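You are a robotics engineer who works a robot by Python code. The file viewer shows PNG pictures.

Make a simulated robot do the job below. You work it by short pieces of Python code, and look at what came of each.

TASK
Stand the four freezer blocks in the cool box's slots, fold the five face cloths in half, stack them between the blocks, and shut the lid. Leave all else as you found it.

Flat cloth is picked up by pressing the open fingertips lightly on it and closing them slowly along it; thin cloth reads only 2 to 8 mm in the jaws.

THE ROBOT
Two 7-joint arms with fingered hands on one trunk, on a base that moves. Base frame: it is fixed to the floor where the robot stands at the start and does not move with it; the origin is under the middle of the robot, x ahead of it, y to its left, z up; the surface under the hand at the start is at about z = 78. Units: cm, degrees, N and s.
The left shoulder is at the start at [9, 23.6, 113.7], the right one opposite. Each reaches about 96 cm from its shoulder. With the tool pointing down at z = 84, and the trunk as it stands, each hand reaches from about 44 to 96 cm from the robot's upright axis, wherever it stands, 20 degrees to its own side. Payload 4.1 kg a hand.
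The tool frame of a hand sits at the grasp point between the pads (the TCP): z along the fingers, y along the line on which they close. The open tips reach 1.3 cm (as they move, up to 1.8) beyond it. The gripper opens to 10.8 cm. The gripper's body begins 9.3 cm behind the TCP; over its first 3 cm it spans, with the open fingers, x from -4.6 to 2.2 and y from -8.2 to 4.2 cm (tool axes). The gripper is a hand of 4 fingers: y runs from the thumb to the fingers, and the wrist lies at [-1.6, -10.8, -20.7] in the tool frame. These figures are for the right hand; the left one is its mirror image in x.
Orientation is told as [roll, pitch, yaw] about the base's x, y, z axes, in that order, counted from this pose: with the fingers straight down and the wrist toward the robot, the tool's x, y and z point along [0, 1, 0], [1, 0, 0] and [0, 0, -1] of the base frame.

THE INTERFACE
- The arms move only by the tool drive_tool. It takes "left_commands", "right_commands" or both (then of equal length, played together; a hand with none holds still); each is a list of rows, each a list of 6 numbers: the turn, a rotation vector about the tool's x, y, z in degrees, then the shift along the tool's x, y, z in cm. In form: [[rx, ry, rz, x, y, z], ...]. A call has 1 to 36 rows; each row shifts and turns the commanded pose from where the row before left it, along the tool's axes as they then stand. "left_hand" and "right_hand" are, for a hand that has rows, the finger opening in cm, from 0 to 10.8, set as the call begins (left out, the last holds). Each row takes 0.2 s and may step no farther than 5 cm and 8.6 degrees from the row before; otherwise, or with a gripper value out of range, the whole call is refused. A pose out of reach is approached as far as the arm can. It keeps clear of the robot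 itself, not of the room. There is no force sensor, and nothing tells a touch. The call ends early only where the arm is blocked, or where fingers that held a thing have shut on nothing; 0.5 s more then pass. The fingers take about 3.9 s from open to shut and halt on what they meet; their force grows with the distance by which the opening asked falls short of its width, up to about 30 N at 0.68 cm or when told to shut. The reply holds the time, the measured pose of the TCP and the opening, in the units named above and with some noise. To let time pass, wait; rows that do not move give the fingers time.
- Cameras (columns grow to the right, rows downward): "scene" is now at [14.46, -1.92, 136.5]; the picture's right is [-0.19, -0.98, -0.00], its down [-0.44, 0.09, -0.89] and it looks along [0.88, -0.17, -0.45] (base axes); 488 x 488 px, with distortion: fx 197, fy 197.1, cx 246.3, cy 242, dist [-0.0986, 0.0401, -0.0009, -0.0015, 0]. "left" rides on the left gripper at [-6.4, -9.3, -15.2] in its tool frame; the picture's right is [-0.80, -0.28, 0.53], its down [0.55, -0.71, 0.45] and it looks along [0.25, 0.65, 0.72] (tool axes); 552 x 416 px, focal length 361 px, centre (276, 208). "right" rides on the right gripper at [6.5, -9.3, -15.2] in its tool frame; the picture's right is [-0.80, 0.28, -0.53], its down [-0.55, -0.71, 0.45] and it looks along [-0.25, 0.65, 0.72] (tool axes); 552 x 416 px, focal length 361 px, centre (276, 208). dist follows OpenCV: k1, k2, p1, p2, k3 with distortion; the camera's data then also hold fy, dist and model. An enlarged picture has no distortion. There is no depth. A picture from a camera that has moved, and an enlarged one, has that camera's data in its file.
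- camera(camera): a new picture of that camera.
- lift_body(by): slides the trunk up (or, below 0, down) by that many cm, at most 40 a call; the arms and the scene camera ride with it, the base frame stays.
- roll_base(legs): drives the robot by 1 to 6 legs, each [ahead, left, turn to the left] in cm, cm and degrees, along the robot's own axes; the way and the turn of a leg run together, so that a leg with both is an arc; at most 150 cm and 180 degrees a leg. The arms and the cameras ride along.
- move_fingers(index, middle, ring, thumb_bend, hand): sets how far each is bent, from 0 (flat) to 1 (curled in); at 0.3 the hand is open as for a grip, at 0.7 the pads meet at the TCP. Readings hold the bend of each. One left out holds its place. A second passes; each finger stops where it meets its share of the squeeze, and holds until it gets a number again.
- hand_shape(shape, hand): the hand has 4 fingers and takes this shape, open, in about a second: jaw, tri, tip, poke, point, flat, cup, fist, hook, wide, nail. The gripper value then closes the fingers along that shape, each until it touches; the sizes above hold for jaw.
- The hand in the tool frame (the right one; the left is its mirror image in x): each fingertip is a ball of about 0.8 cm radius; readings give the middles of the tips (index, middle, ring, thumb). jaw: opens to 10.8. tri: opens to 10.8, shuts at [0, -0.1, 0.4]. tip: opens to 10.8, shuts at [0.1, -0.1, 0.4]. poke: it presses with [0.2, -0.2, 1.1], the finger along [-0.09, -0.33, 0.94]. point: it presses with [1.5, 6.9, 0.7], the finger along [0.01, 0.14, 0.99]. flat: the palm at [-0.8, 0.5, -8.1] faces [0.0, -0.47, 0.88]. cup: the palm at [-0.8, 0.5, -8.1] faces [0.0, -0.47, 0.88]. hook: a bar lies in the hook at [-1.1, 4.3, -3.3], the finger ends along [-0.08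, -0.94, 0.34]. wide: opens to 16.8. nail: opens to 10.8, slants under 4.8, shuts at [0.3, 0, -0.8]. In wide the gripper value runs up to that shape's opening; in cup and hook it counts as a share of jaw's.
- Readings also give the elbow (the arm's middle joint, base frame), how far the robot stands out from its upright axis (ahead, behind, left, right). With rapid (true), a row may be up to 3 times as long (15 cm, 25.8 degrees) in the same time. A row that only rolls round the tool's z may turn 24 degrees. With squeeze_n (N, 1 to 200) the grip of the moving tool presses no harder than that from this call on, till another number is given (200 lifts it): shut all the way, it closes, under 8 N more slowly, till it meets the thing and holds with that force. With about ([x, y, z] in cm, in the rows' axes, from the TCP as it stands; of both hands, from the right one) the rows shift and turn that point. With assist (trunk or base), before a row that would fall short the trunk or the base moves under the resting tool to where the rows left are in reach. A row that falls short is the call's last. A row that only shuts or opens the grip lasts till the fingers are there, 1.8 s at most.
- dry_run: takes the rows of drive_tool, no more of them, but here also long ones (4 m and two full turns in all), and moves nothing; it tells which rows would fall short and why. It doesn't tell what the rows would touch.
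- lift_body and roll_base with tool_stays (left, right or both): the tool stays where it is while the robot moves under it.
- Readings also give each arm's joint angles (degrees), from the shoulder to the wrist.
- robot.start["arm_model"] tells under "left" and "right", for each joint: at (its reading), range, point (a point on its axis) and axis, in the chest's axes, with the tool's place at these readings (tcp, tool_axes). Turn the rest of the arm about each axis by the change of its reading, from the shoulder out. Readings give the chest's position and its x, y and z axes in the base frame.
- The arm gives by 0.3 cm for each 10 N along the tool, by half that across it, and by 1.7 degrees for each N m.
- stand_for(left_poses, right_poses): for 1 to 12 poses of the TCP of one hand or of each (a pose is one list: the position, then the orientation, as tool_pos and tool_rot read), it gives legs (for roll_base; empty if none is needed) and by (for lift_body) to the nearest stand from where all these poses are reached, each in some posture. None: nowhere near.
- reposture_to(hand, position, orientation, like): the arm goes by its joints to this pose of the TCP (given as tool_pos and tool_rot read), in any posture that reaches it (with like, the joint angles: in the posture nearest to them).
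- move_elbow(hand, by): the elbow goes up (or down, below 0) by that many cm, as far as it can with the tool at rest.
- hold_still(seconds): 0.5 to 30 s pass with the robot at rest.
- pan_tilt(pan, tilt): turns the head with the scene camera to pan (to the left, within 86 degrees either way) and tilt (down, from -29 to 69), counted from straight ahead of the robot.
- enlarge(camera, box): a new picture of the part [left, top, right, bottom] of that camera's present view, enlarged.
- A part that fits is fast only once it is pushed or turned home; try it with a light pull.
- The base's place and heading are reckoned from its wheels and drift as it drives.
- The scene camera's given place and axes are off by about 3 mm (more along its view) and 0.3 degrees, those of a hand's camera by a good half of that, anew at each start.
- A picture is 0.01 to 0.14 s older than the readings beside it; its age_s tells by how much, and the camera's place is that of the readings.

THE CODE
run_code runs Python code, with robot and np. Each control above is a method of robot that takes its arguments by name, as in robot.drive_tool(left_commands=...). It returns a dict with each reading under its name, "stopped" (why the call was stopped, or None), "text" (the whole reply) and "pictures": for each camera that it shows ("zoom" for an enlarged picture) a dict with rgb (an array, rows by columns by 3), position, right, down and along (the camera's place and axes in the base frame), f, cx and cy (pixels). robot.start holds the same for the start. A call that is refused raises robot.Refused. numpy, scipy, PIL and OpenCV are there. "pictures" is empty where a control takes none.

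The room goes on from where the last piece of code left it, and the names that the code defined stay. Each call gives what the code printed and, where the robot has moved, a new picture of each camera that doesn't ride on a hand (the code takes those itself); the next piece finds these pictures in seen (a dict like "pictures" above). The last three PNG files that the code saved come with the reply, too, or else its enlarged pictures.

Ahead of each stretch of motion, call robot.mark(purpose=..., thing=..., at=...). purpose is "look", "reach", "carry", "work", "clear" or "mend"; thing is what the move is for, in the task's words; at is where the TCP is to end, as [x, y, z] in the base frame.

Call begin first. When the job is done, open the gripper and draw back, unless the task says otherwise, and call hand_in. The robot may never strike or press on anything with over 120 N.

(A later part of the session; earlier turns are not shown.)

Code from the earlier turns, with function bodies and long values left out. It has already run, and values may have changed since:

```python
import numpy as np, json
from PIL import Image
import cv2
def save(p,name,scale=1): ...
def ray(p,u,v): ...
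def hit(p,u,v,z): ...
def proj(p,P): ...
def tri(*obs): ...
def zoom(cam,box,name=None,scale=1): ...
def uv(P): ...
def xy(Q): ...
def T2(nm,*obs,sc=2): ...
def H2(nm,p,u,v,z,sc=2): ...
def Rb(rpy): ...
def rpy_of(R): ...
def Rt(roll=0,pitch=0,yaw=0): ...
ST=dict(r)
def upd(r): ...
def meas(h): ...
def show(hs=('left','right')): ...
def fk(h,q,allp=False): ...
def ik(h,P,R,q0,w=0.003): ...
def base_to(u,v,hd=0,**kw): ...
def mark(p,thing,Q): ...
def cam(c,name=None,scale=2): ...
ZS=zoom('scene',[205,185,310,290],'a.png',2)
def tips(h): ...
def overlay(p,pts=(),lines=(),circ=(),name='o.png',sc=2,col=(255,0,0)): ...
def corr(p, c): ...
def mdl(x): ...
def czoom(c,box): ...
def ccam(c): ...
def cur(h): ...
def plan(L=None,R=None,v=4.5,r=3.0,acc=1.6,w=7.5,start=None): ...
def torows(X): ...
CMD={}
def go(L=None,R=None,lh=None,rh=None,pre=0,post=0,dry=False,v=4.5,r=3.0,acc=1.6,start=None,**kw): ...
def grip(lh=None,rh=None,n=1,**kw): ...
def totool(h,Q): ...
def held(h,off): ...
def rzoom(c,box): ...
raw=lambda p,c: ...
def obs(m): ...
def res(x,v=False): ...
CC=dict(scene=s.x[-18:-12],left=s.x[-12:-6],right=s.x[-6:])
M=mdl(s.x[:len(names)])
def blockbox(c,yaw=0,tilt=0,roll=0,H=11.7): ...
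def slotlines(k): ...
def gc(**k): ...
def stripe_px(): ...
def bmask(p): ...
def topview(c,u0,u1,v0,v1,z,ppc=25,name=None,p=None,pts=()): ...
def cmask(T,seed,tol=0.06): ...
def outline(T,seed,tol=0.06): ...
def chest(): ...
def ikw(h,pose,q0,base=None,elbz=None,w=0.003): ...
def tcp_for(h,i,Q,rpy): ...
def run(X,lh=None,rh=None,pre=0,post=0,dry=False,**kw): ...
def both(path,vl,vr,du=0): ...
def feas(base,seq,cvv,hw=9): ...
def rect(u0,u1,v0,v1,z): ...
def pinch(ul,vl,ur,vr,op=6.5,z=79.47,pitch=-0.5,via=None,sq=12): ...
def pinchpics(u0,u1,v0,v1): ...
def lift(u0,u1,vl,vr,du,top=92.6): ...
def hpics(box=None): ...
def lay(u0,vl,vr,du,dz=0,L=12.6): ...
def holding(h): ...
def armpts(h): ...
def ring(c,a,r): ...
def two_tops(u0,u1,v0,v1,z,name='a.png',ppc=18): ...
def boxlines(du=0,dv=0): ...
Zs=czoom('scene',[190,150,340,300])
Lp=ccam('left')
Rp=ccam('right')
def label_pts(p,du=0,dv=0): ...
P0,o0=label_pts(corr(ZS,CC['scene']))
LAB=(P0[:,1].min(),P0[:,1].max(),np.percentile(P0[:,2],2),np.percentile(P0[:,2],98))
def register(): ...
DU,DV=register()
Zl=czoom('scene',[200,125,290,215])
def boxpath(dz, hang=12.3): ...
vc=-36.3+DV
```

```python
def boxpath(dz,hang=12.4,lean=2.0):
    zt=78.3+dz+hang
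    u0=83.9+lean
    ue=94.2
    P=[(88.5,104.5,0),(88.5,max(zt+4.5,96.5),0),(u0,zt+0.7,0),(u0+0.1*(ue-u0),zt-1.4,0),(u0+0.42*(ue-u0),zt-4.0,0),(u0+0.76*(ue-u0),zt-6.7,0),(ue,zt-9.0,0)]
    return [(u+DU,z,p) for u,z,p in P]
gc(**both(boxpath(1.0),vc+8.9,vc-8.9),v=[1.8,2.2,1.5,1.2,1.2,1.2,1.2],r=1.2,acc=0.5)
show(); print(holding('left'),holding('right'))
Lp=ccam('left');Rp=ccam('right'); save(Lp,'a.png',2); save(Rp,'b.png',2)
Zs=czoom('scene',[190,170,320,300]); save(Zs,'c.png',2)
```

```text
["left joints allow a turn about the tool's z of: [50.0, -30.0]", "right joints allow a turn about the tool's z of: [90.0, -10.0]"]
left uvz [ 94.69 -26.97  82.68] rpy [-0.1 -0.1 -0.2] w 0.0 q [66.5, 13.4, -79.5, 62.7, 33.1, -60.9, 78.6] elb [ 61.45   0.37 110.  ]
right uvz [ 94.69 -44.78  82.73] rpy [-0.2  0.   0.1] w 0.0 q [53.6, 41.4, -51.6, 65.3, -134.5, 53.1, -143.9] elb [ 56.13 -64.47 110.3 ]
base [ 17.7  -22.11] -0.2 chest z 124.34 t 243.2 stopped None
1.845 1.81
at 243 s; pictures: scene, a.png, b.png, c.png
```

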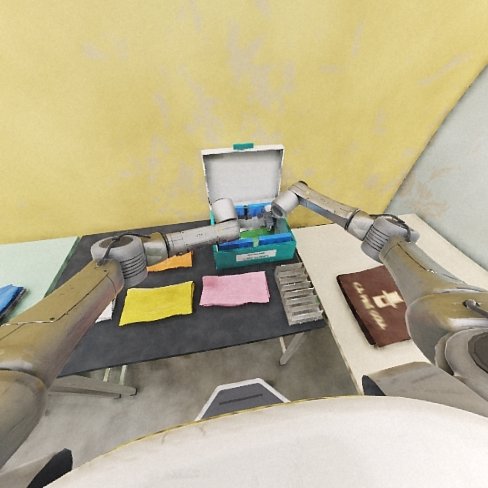

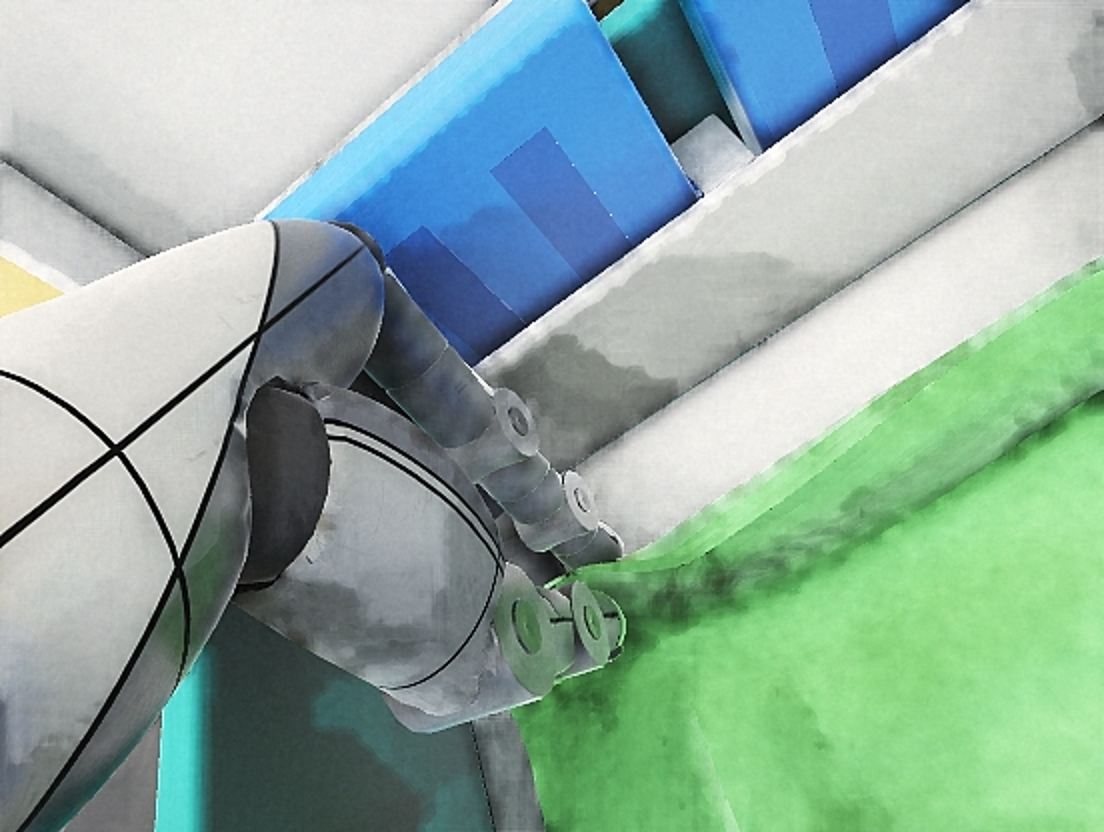

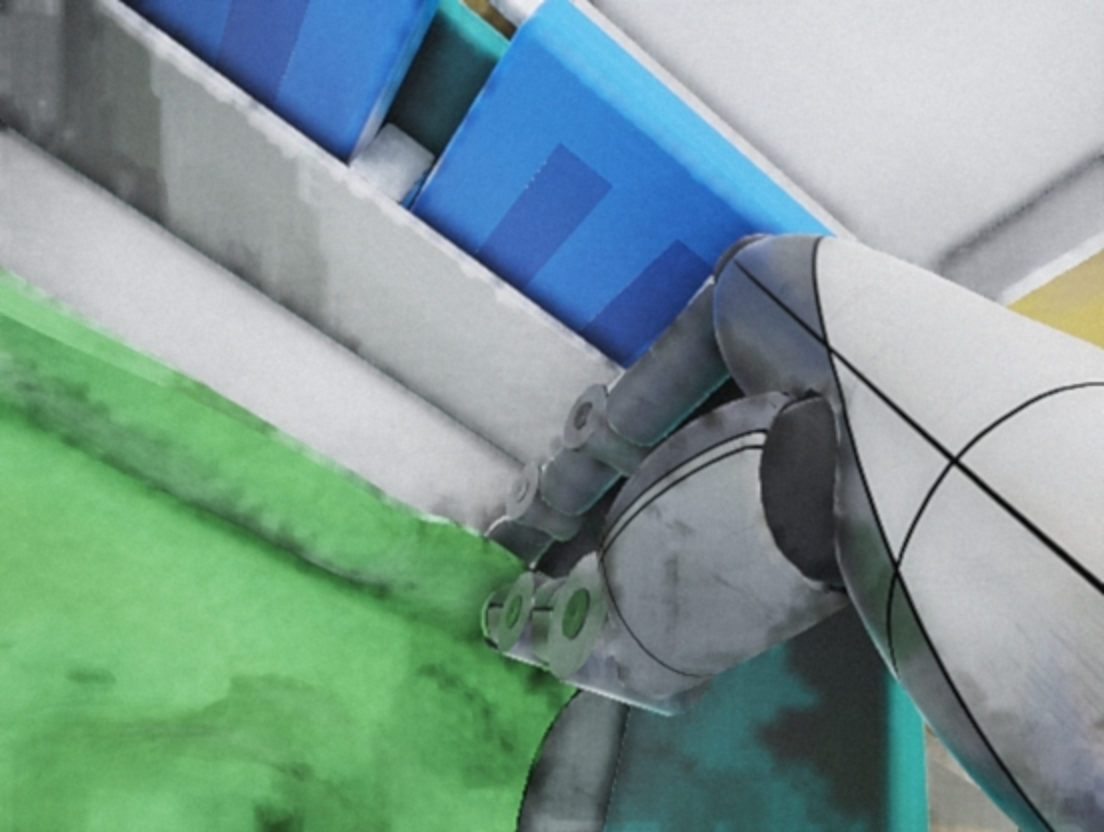

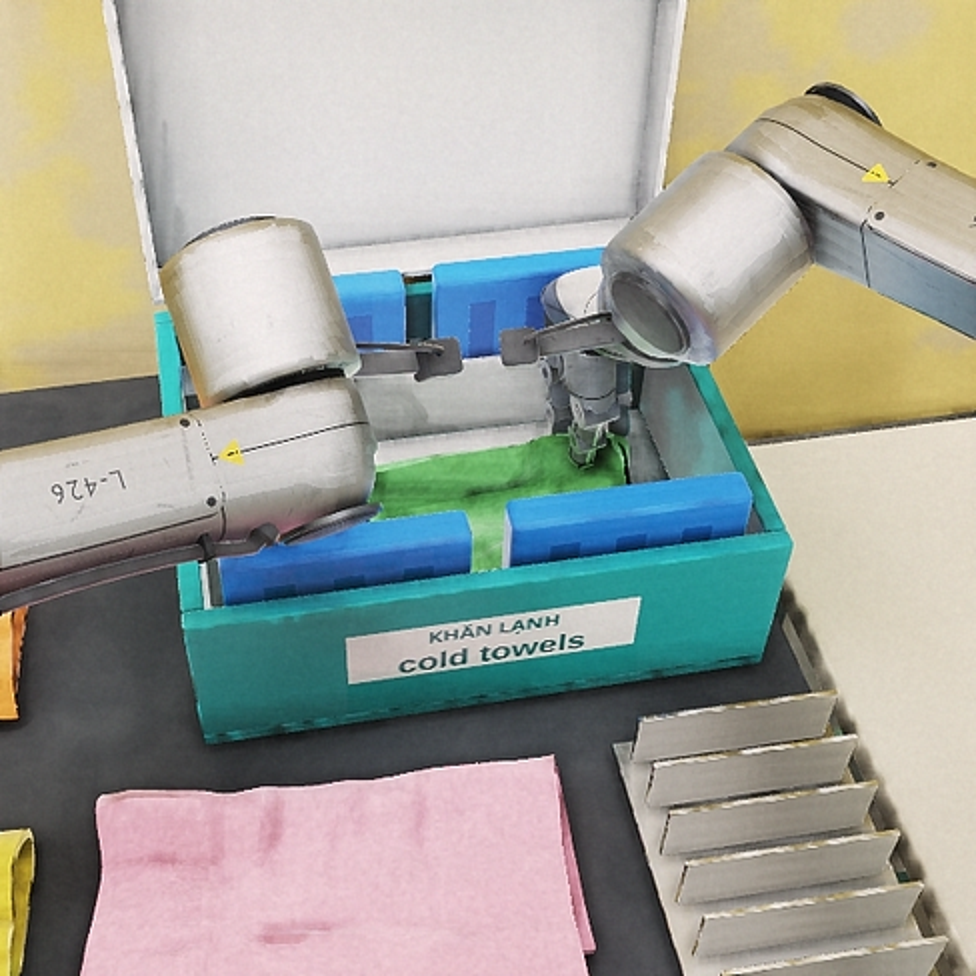

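```python
def release_box(zend=98):
    c=CMD['right']
    grip(lh=2.6,rh=2.6)
    gc(**both([(c[0]+0.3,c[2]+3.5),(c[0],c[2]+7),(91+DU,zend)],vc+8.9,vc-8.9),v=[1.5,2.5,3],r=1.5)
mark('clear','green face cloth',[91.5,vc-8.9,98])
release_box()
Lp=ccam('left');Rp=ccam('right'); save(Lp,'a.png',2); save(Rp,'b.png',2)
T=topview('scene',54,84,-44,-6,79.3,name='c.png')
```

```text
["left joints allow a turn about the tool's z of: [100.0, -30.0]", "right joints allow a turn about the tool's z of: [130.0, -20.0]"]
at 248 s; pictures: scene, a.png, b.png, c.png
```

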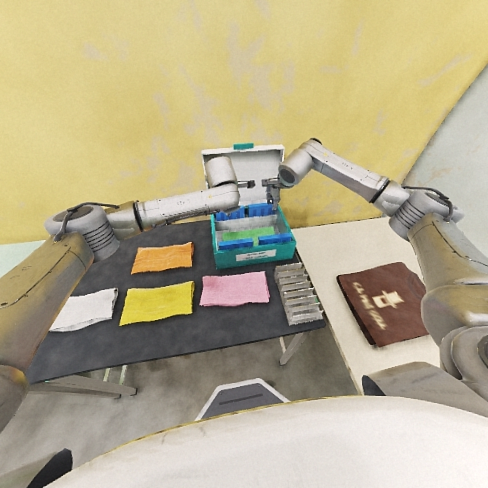

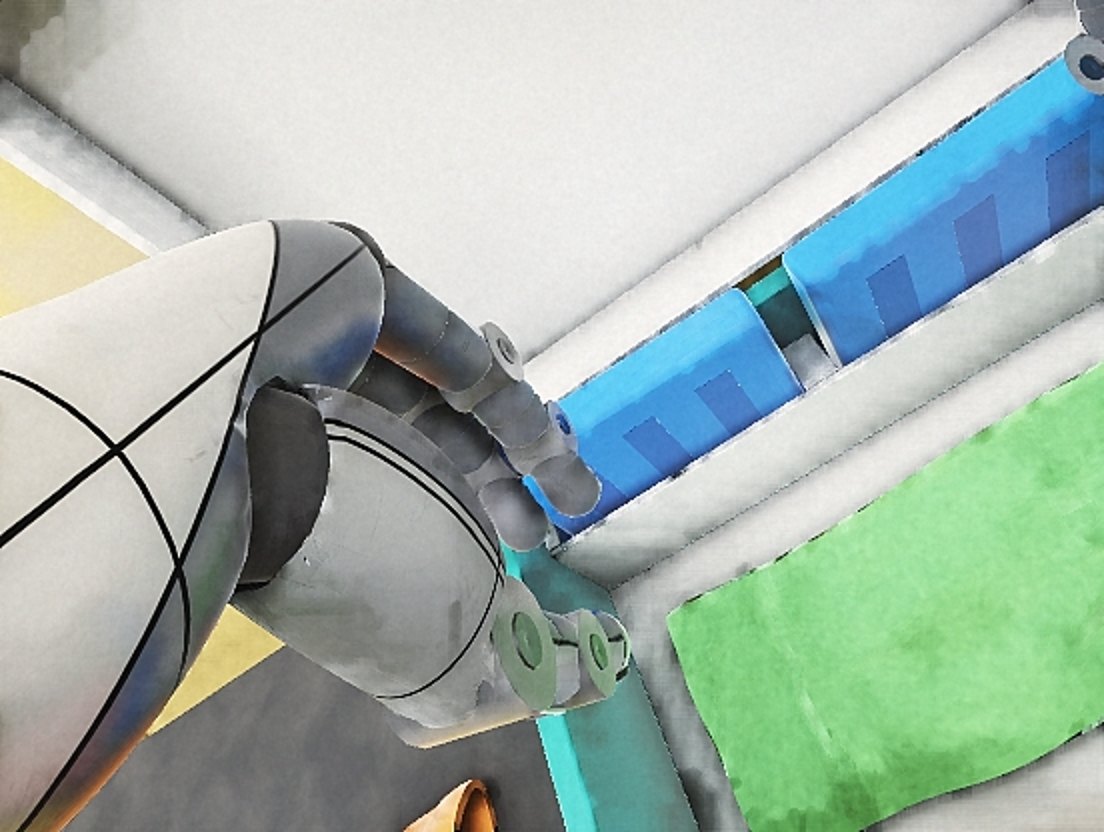

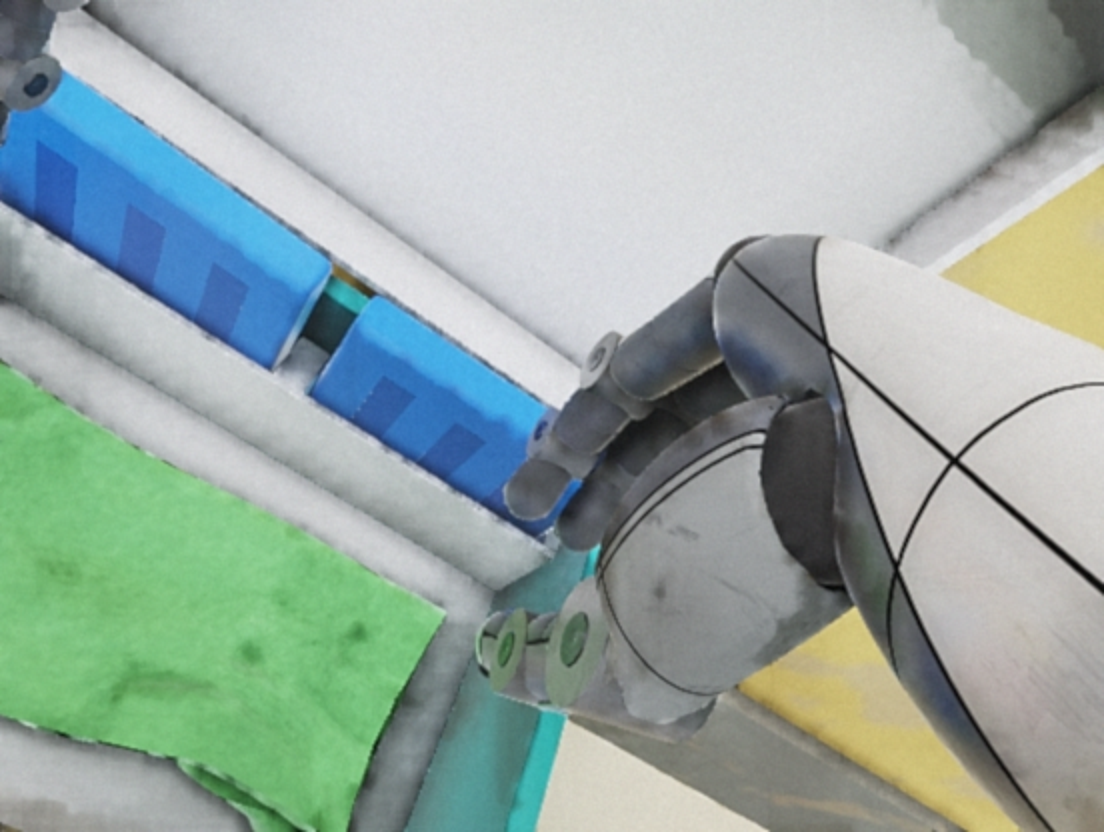

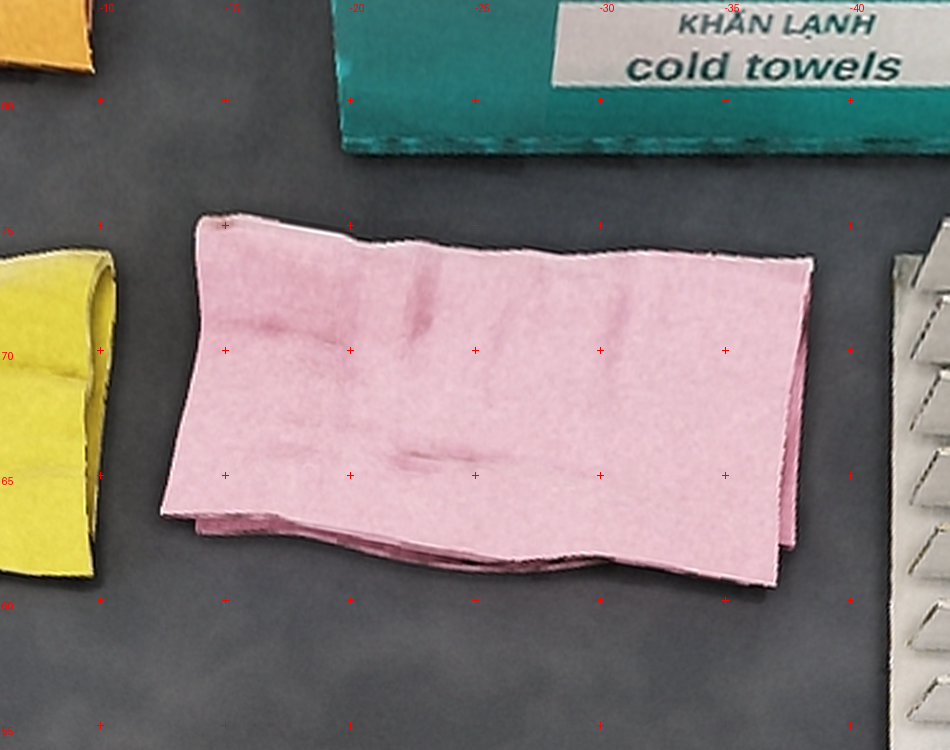

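```python
two_tops(80,102,-53,-19,80.0,ppc=24,name='a.png')
save(czoom('right',[0,300,200,416]),'b.png',2); save(czoom('left',[350,290,552,416]),'c.png',2)
```

```text
at 248 s; pictures: a.png, b.png, c.png
```

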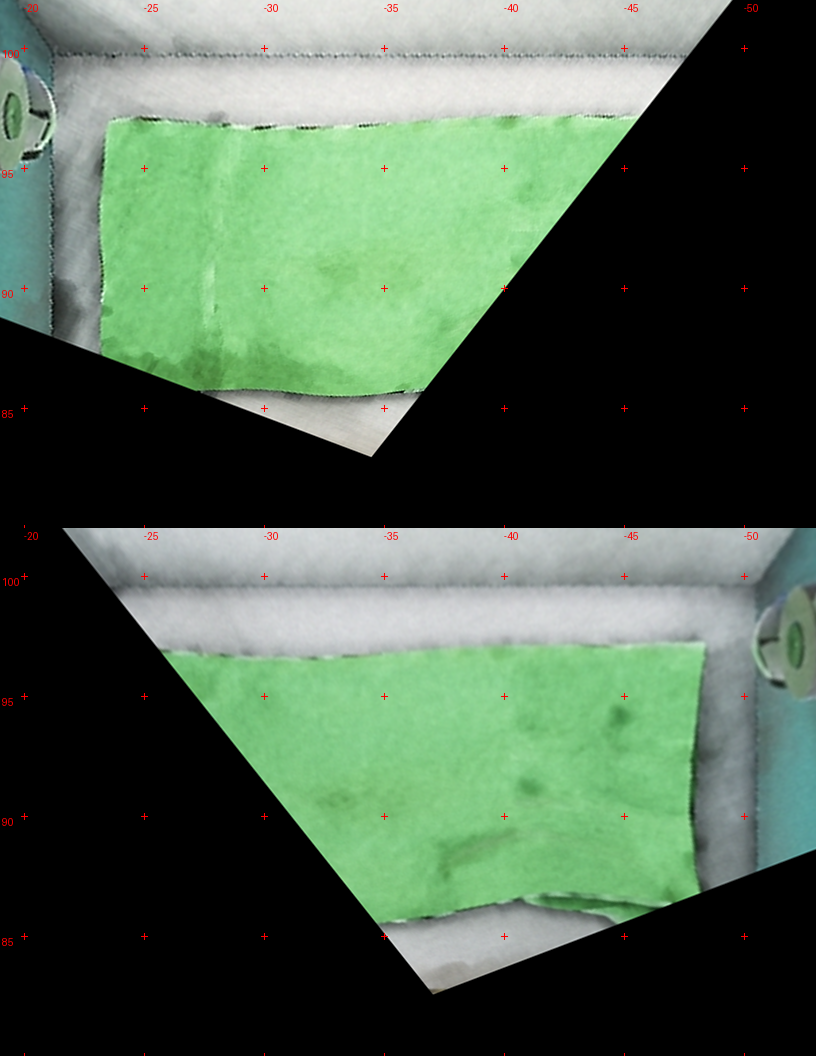

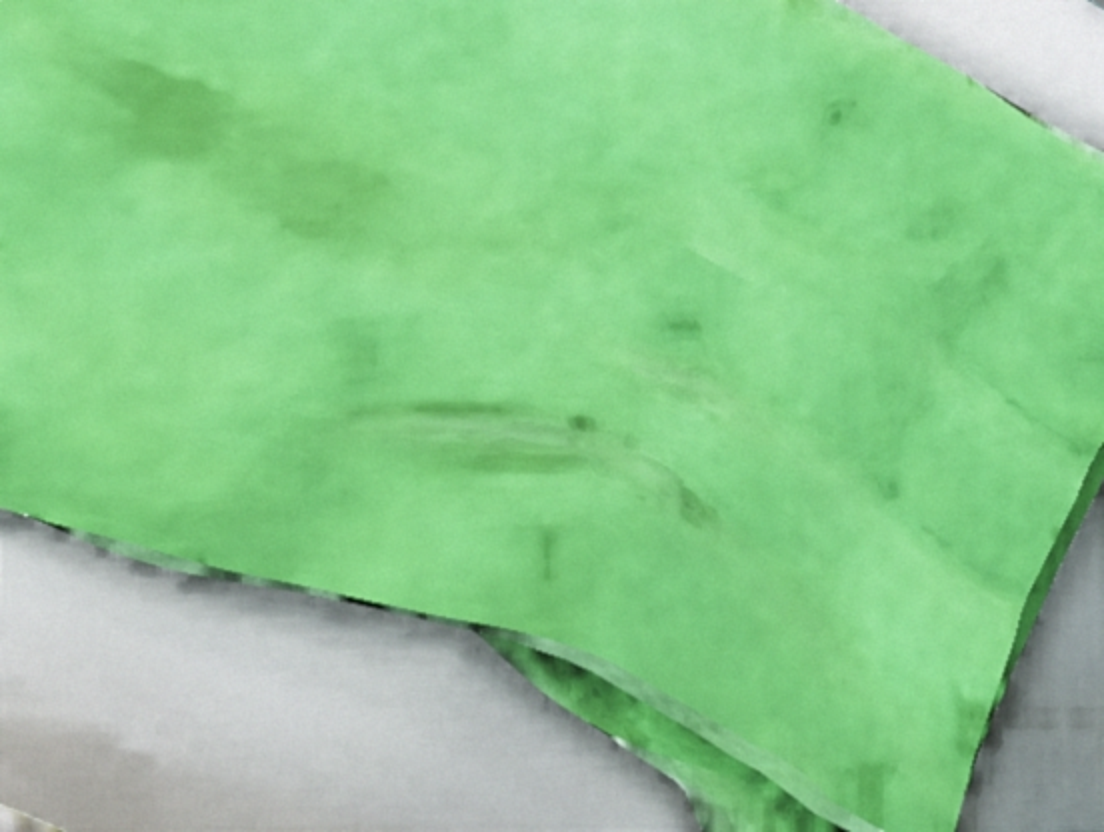

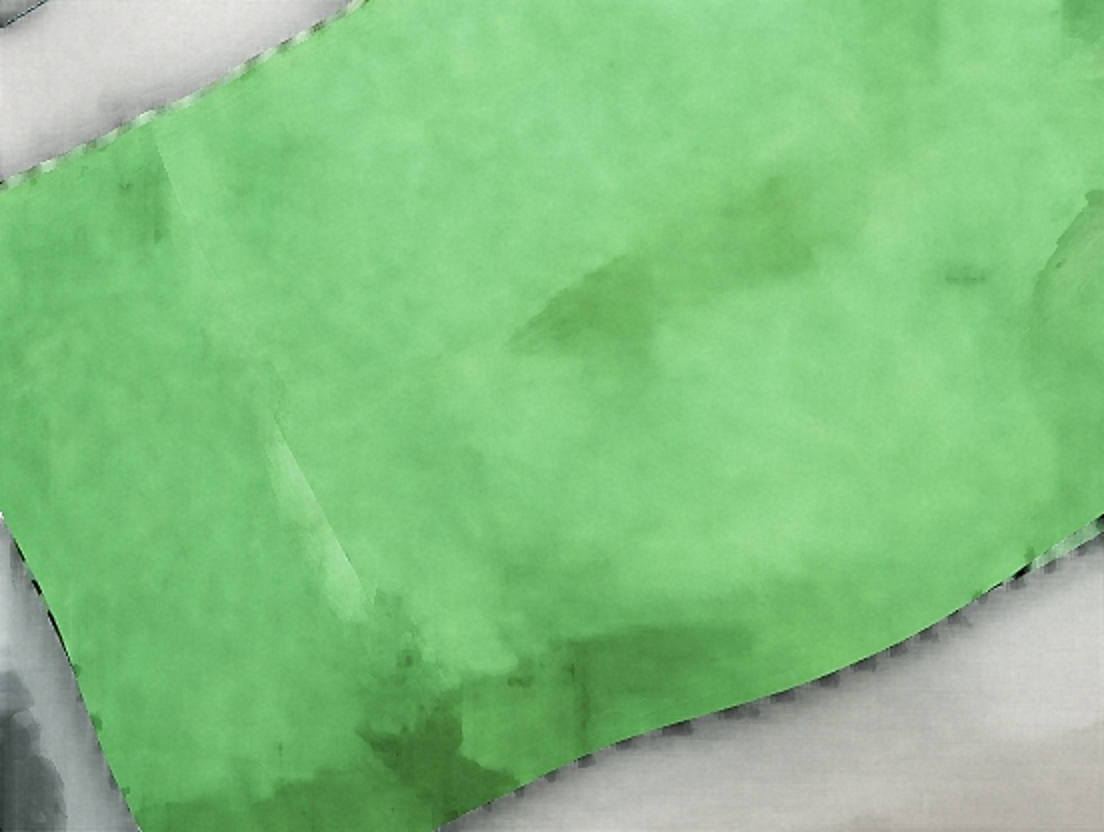

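```python
def pinch2(Lq,Rq,opl,opr,sl=0,sr=0,z=79.5,pl=5,pr=5,via=None):
    L=[[Lq[0],Lq[1],z+2.6,0,pl,0],[Lq[0],Lq[1],z]]; R=[[Rq[0],Rq[1],z+2.6,0,pr,0],[Rq[0],Rq[1],z]]; v=[2.5,0.8]; r=[0.8]
    if via: L=via['L']+L; R=via['R']+R; v=[3.8]*len(via['L'])+v; r=[2.5]*len(via['L'])+r
    gc(L=L,R=R,lh=opl,rh=opr,v=v,r=r,acc=1.0)
    for h in ('left','right'): print(h,cur(h),ST[h+'_width'])
    assert abs(ST['left_width']-opl)<0.5 and abs(ST['right_width']-opr)<0.5
    assert all(np.abs(cur(h)[:3]-CMD[h][:3]).max()<0.45 for h in ('left','right'))
    X={h:np.array([CMD[h]+np.r_[s*t,0,0,0,0,0] for t in (0,.4,.75,1)]) for h,s in (('left',sl),('right',sr))}
    run(X,lh=0,rh=0,post=7,squeeze_n=12)
    for h in ('left','right'): print(h,cur(h),ST[h+'_width'],ST[h+'_fingertips'],round(holding(h),2))
mark('reach','pink face cloth',[72.6,-34.9,79.5])
pinch2((73.7,-17.1),(72.65,-34.9),3.2,3.3,sl=-0.7,sr=0,pl=4,pr=3,via=dict(L=[[76,-19,96.5],[72.6,-17.1,91]],R=[[75,-36.8,96.5],[71.6,-34.9,91]]))
T=pinchpics(54,84,-44,-6)
```

```text
["left joints allow a turn about the tool's z of: [90.0, -40.0]", "right joints allow a turn about the tool's z of: [40.0, -50.0]"]
left [ 73.71 -17.08  79.66  -0.1    3.8    0.  ] 3.09
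right [ 72.54 -34.82  79.68   0.1    3.1    0.1 ] 3.3
["left joints allow a turn about the tool's z of: [90.0, -40.0]", "right joints allow a turn about the tool's z of: [340.0, -50.0]"]
left [ 73.08 -17.1   79.71  -0.1    3.9   -0.1 ] 0.0 [[-0.98, 0.3, 0.45], [0.96, 0.43, 0.63], [2.66, 0.14, 0.03], [-0.05, -1.53, 0.38]] 1.9
right [ 72.5  -34.87  79.66   0.1    3.2    0.  ] 0.06 [[0.88, 0.13, 0.38], [-0.96, 0.38, 0.44], [-2.7, 0.05, -0.04], [0.02, -1.6, 0.24]] 1.86
at 254 s; pictures: scene, a.png, b.png, c.png
```

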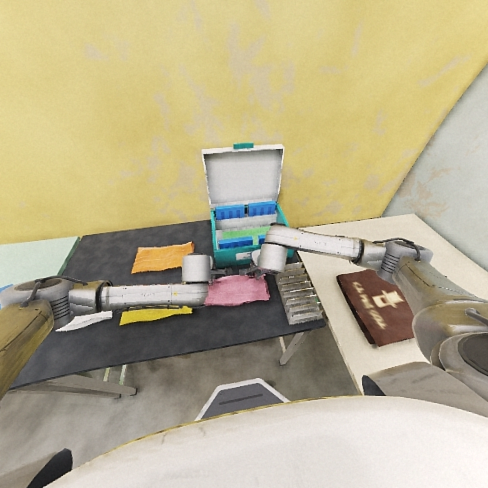

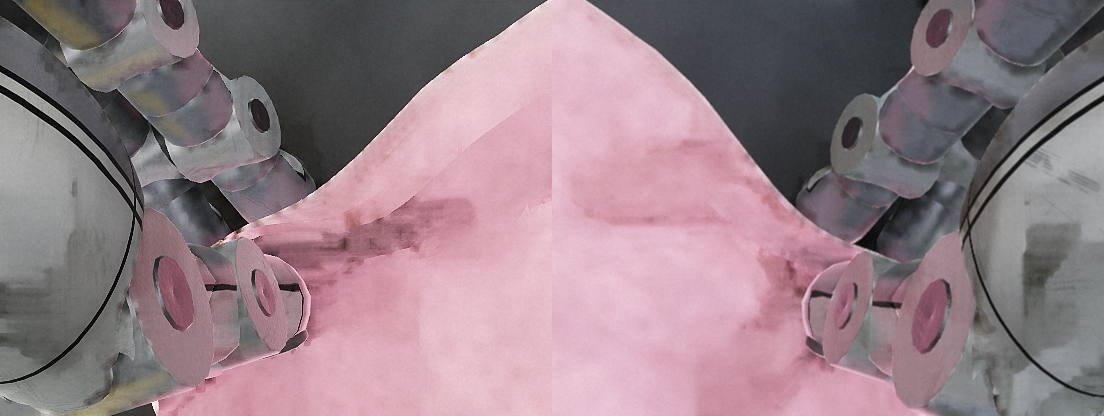

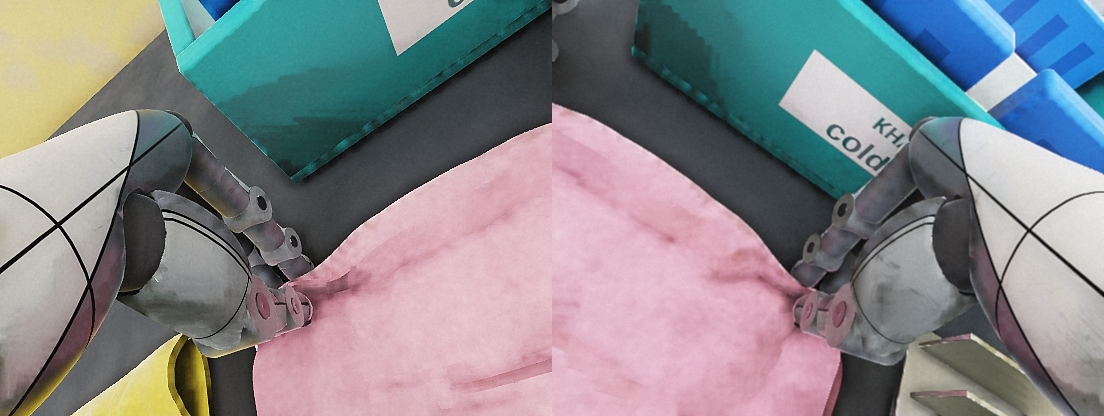

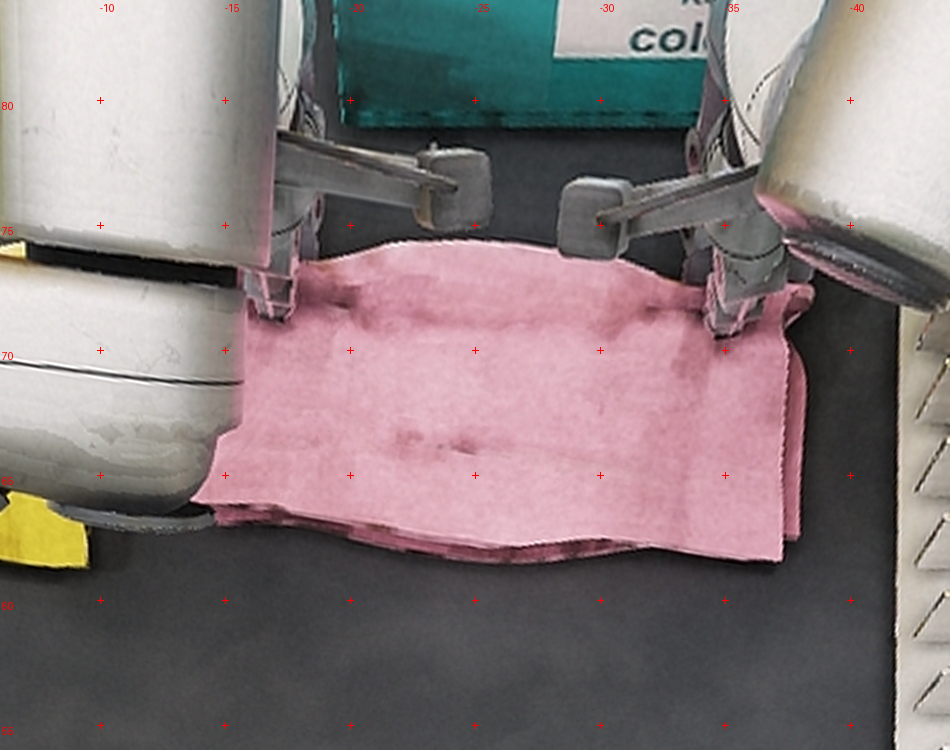

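```python
mark('carry','pink face cloth',[94.7,vc-8.9,83.5])
Lw=[[72.6,-17.1,83,0,3,0],[71.5,-18,92,0,3,0],[75,-22,104.5,0,3,0],[88.5,vc+8.9,105,0,0,0],[88.0,vc+8.9,98.5]]
Rw=[[72.2,-34.9,83,0,3,0],[71.4,-35.8,92,0,3,0],[75,-39.8,104.5,0,3,0],[88.5,vc-8.9,105,0,0,0],[88.0,vc-8.9,98.5]]
gc(L=Lw,R=Rw,v=[1.3,2.2,2.6,2.4,1.8],acc=0.5)
print(holding('left'),holding('right')); show()
Lp=ccam('left');Rp=ccam('right'); save(Lp,'a.png',2); save(Rp,'b.png',2)
Zs=czoom('scene',[190,160,320,290]); save(Zs,'c.png',2)
```

```text
["left joints allow a turn about the tool's z of: [130.0, -30.0]", "right joints allow a turn about the tool's z of: [150.0, -20.0]"]
1.7599999999999998 1.77
left uvz [ 88.   -26.94  98.54] rpy [ 0.1 -0.1 -0.1] w 0.0 q [73.5, 24.8, -72.2, 93.6, 39.5, -84.0, 83.7] elb [ 63.47   6.28 117.  ]
right uvz [ 88.01 -44.69  98.51] rpy [-0.2  0.2  0.2] w 0.0 q [57.7, 54.4, -45.9, 91.4, -128.6, 72.9, -136.0] elb [ 54.21 -70.64 117.2 ]
base [ 17.7  -22.11] -0.2 chest z 124.35 t 260.3 stopped None
at 260 s; pictures: scene, a.png, b.png, c.png
```

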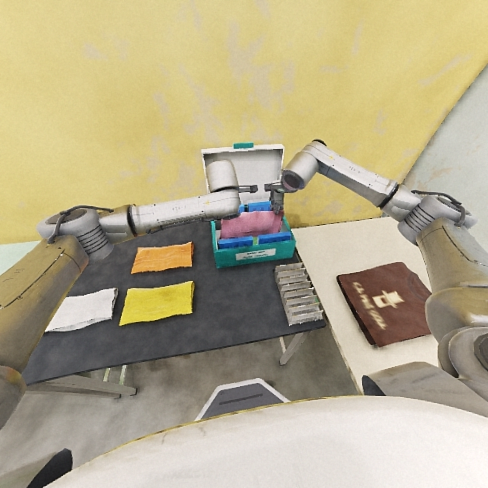

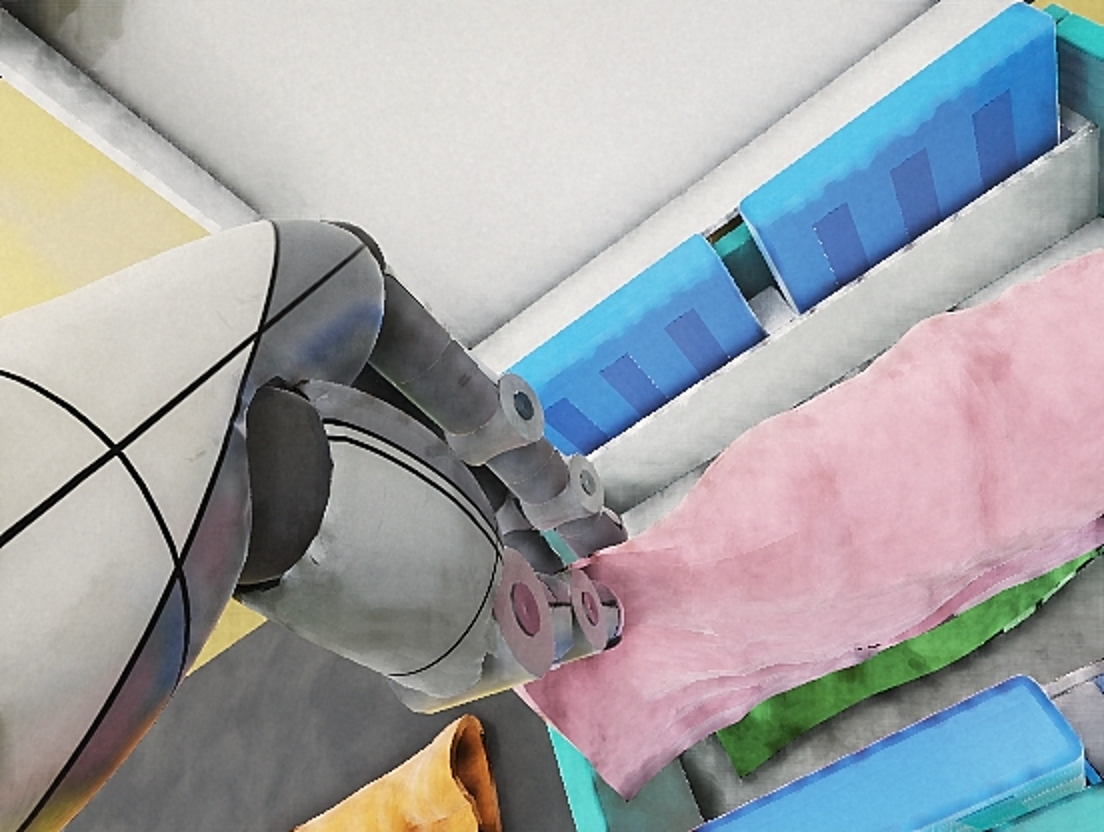

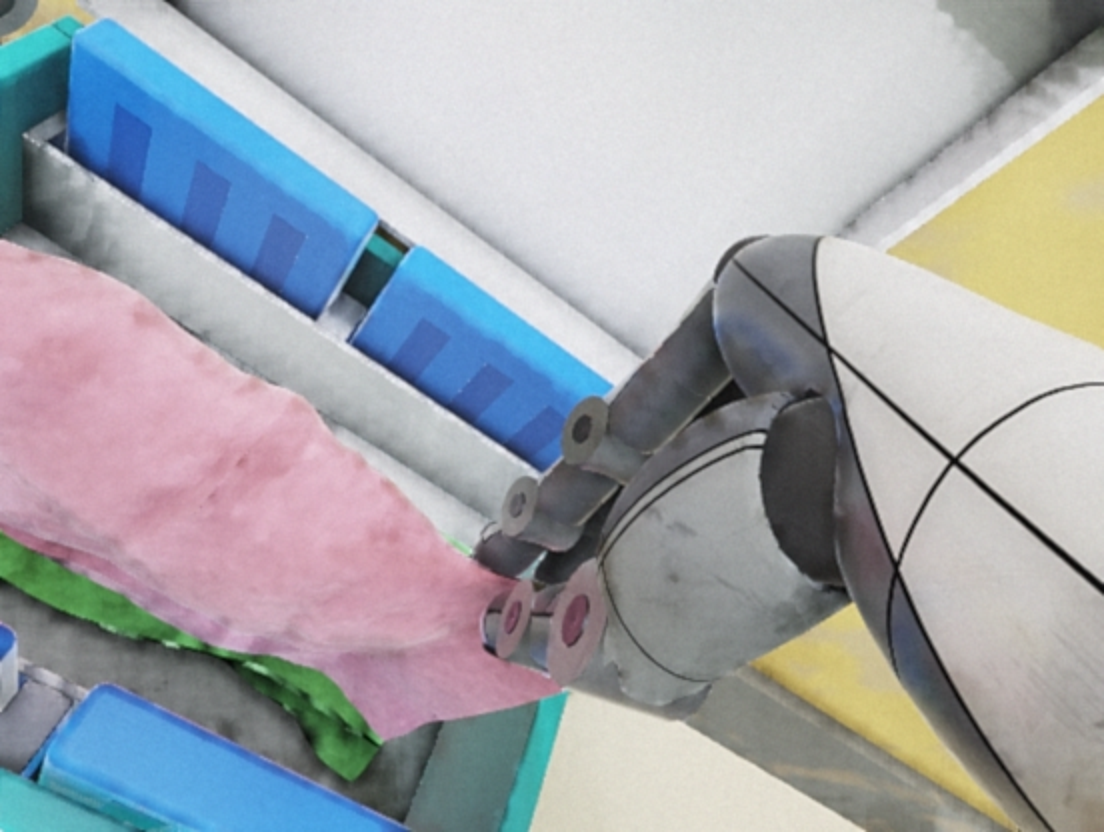

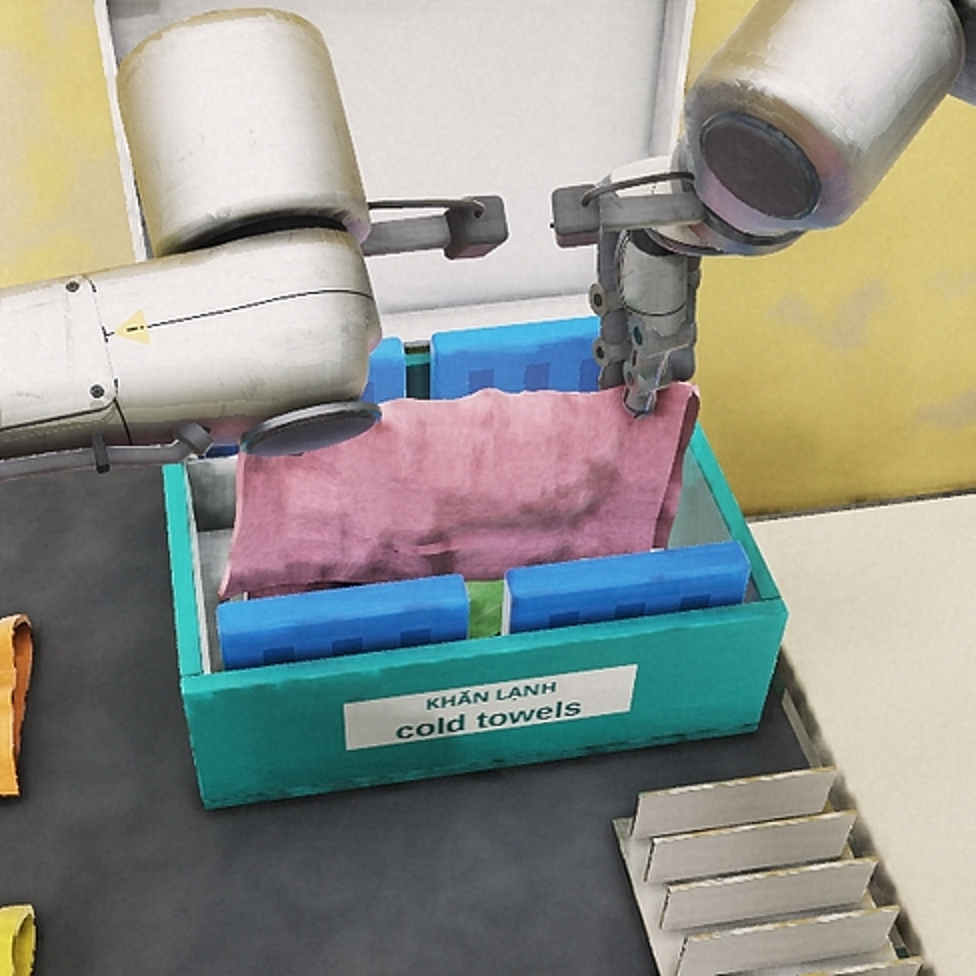

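```python
def edge_depth(Zs,pz,p,poly):
    # closest approach between a scene ray and a hand-camera polyline of edge pixels
    best=None; poly=np.array(poly,float)
    for a,b in zip(poly[:-1],poly[1:]):
        for t in np.linspace(0,1,40):
            q=a+(b-a)*t; X,e=tri((Zs,pz[0]/2,pz[1]/2),(p,q[0]/2,q[1]/2))
            if best is None or e[0]<best[1]: best=(uv(X),e[0])
    return best
print(edge_depth(Zs,(485,580),Lp,[(800,685),(940,622),(1100,545)]),edge_depth(Zs,(485,580),Rp,[(0,532),(150,612),(230,650)]))
T2('L corner',(Lp,627,800),(Zs,221,594))
H2('green NL',Lp,741,777,79.9);H2('green NR top',Rp,382,745,79.9);H2('green NR bottom',Rp,352,781,79.5)
```

```text
(array([ 85.61, -36.89,  86.99]), 0.01) (array([ 85.59, -36.91,  87.01]), 0.02)
L corner [ 84.64 -22.33  89.51] [0.08, 0.08]
green NL [ 85.71 -23.5   79.9 ]
green NR top [ 86.98 -48.31  79.9 ]
green NR bottom [ 85.24 -47.84  79.5 ]
at 260 s; pictures: none, as the robot has not moved
```

```python
def lay_box(zs,hang,u0,ue=None):
    ue=94.4+DU if ue is None else ue
    zt=zs+hang; ze=zs+3.3; d=zt-ze
    P=[(u0,zt+0.9,0),(u0+0.15*(ue-u0),zt-0.17*d),(u0+0.46*(ue-u0),zt-0.47*d),(u0+0.77*(ue-u0),zt-0.77*d),(ue,ze)]
    gc(**both(P,vc+8.9,vc-8.9),v=[1.6,1.2,1.2,1.2,1.2],r=1.2,acc=0.5)
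    for h in ('left','right'): print(h,cur(h),CMD[h][:3],round(holding(h),2))
lay_box(80.1,11.5,87.7)
mark('clear','pink face cloth',[89,vc-8.9,98])
def release_box(zend=98,uend=88.5):
    c=CMD['right']
    grip(lh=2.6,rh=2.6)
    gc(**both([(c[0]+0.2,c[2]+3.5),(c[0]-0.2,c[2]+7),(uend+DU,zend)],vc+8.9,vc-8.9),v=[1.5,2.5,3],r=1.5)
release_box()
two_tops(80,102,-53,-19,81.0,ppc=24,name='a.png')
Lp=ccam('left');Rp=ccam('right'); Image.fromarray(np.hstack([Lp['rgb'],Rp['rgb']])).save('b.png')
T=topview('scene',54,102,-16,22,79.3,ppc=20,name='c.png')
```

```text
["left joints allow a turn about the tool's z of: [50.0, -30.0]", "right joints allow a turn about the tool's z of: [90.0, -10.0]"]
left [ 94.94 -26.97  83.5    0.1    0.    -0.2 ] [ 94.87 -26.94  83.4 ] 1.76
right [ 94.92 -44.76  83.44  -0.2    0.2    0.2 ] [ 94.87 -44.74  83.4 ] 1.77
["left joints allow a turn about the tool's z of: [120.0, -30.0]", "right joints allow a turn about the tool's z of: [140.0, -20.0]"]
at 268 s; pictures: scene, a.png, b.png, c.png
```

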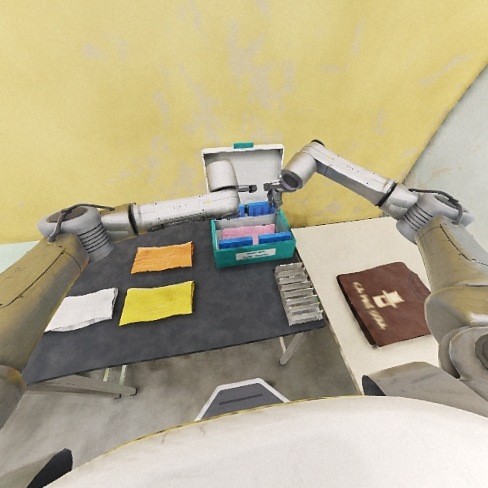

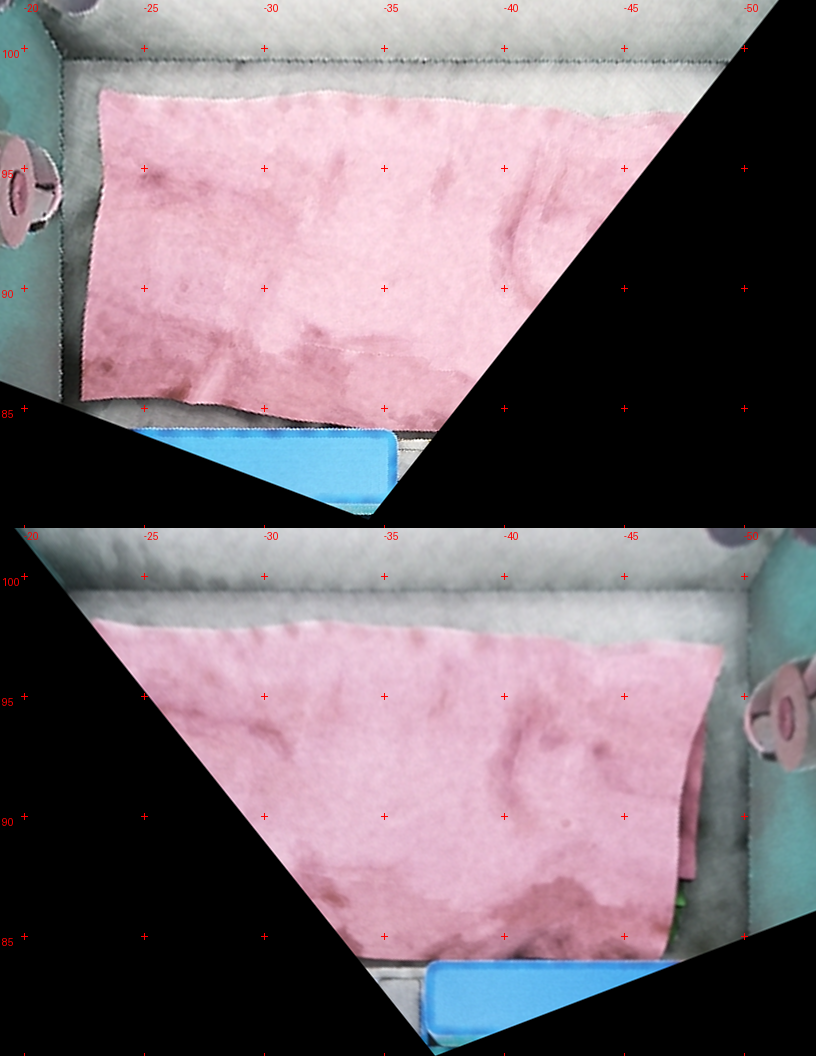

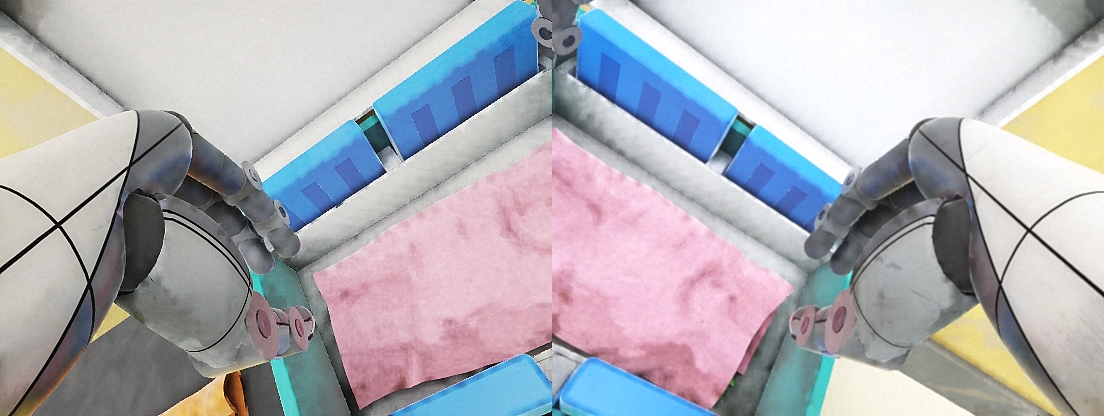

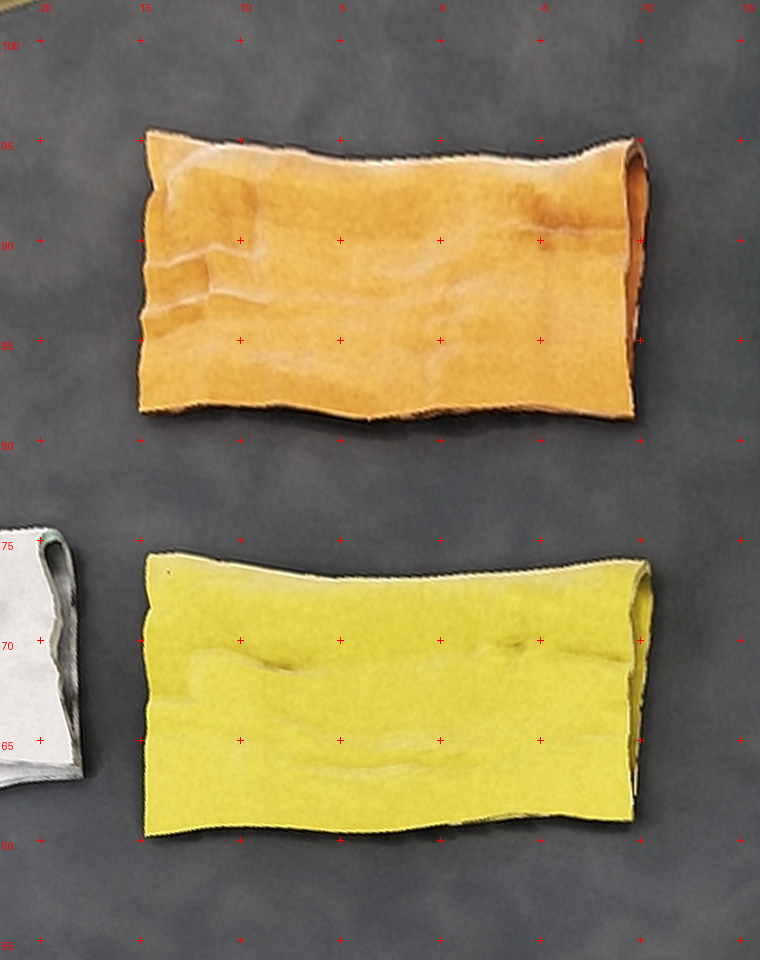

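```python
Rz=czoom('right',[90,296,250,416]); save(Rz,'a.png',2)
Lz=czoom('left',[300,296,460,416]); save(Lz,'b.png',2)
Zs=czoom('scene',[210,195,300,265]); save(Zs,'c.png',2)
```

```text
at 268 s; pictures: a.png, b.png, c.png
```

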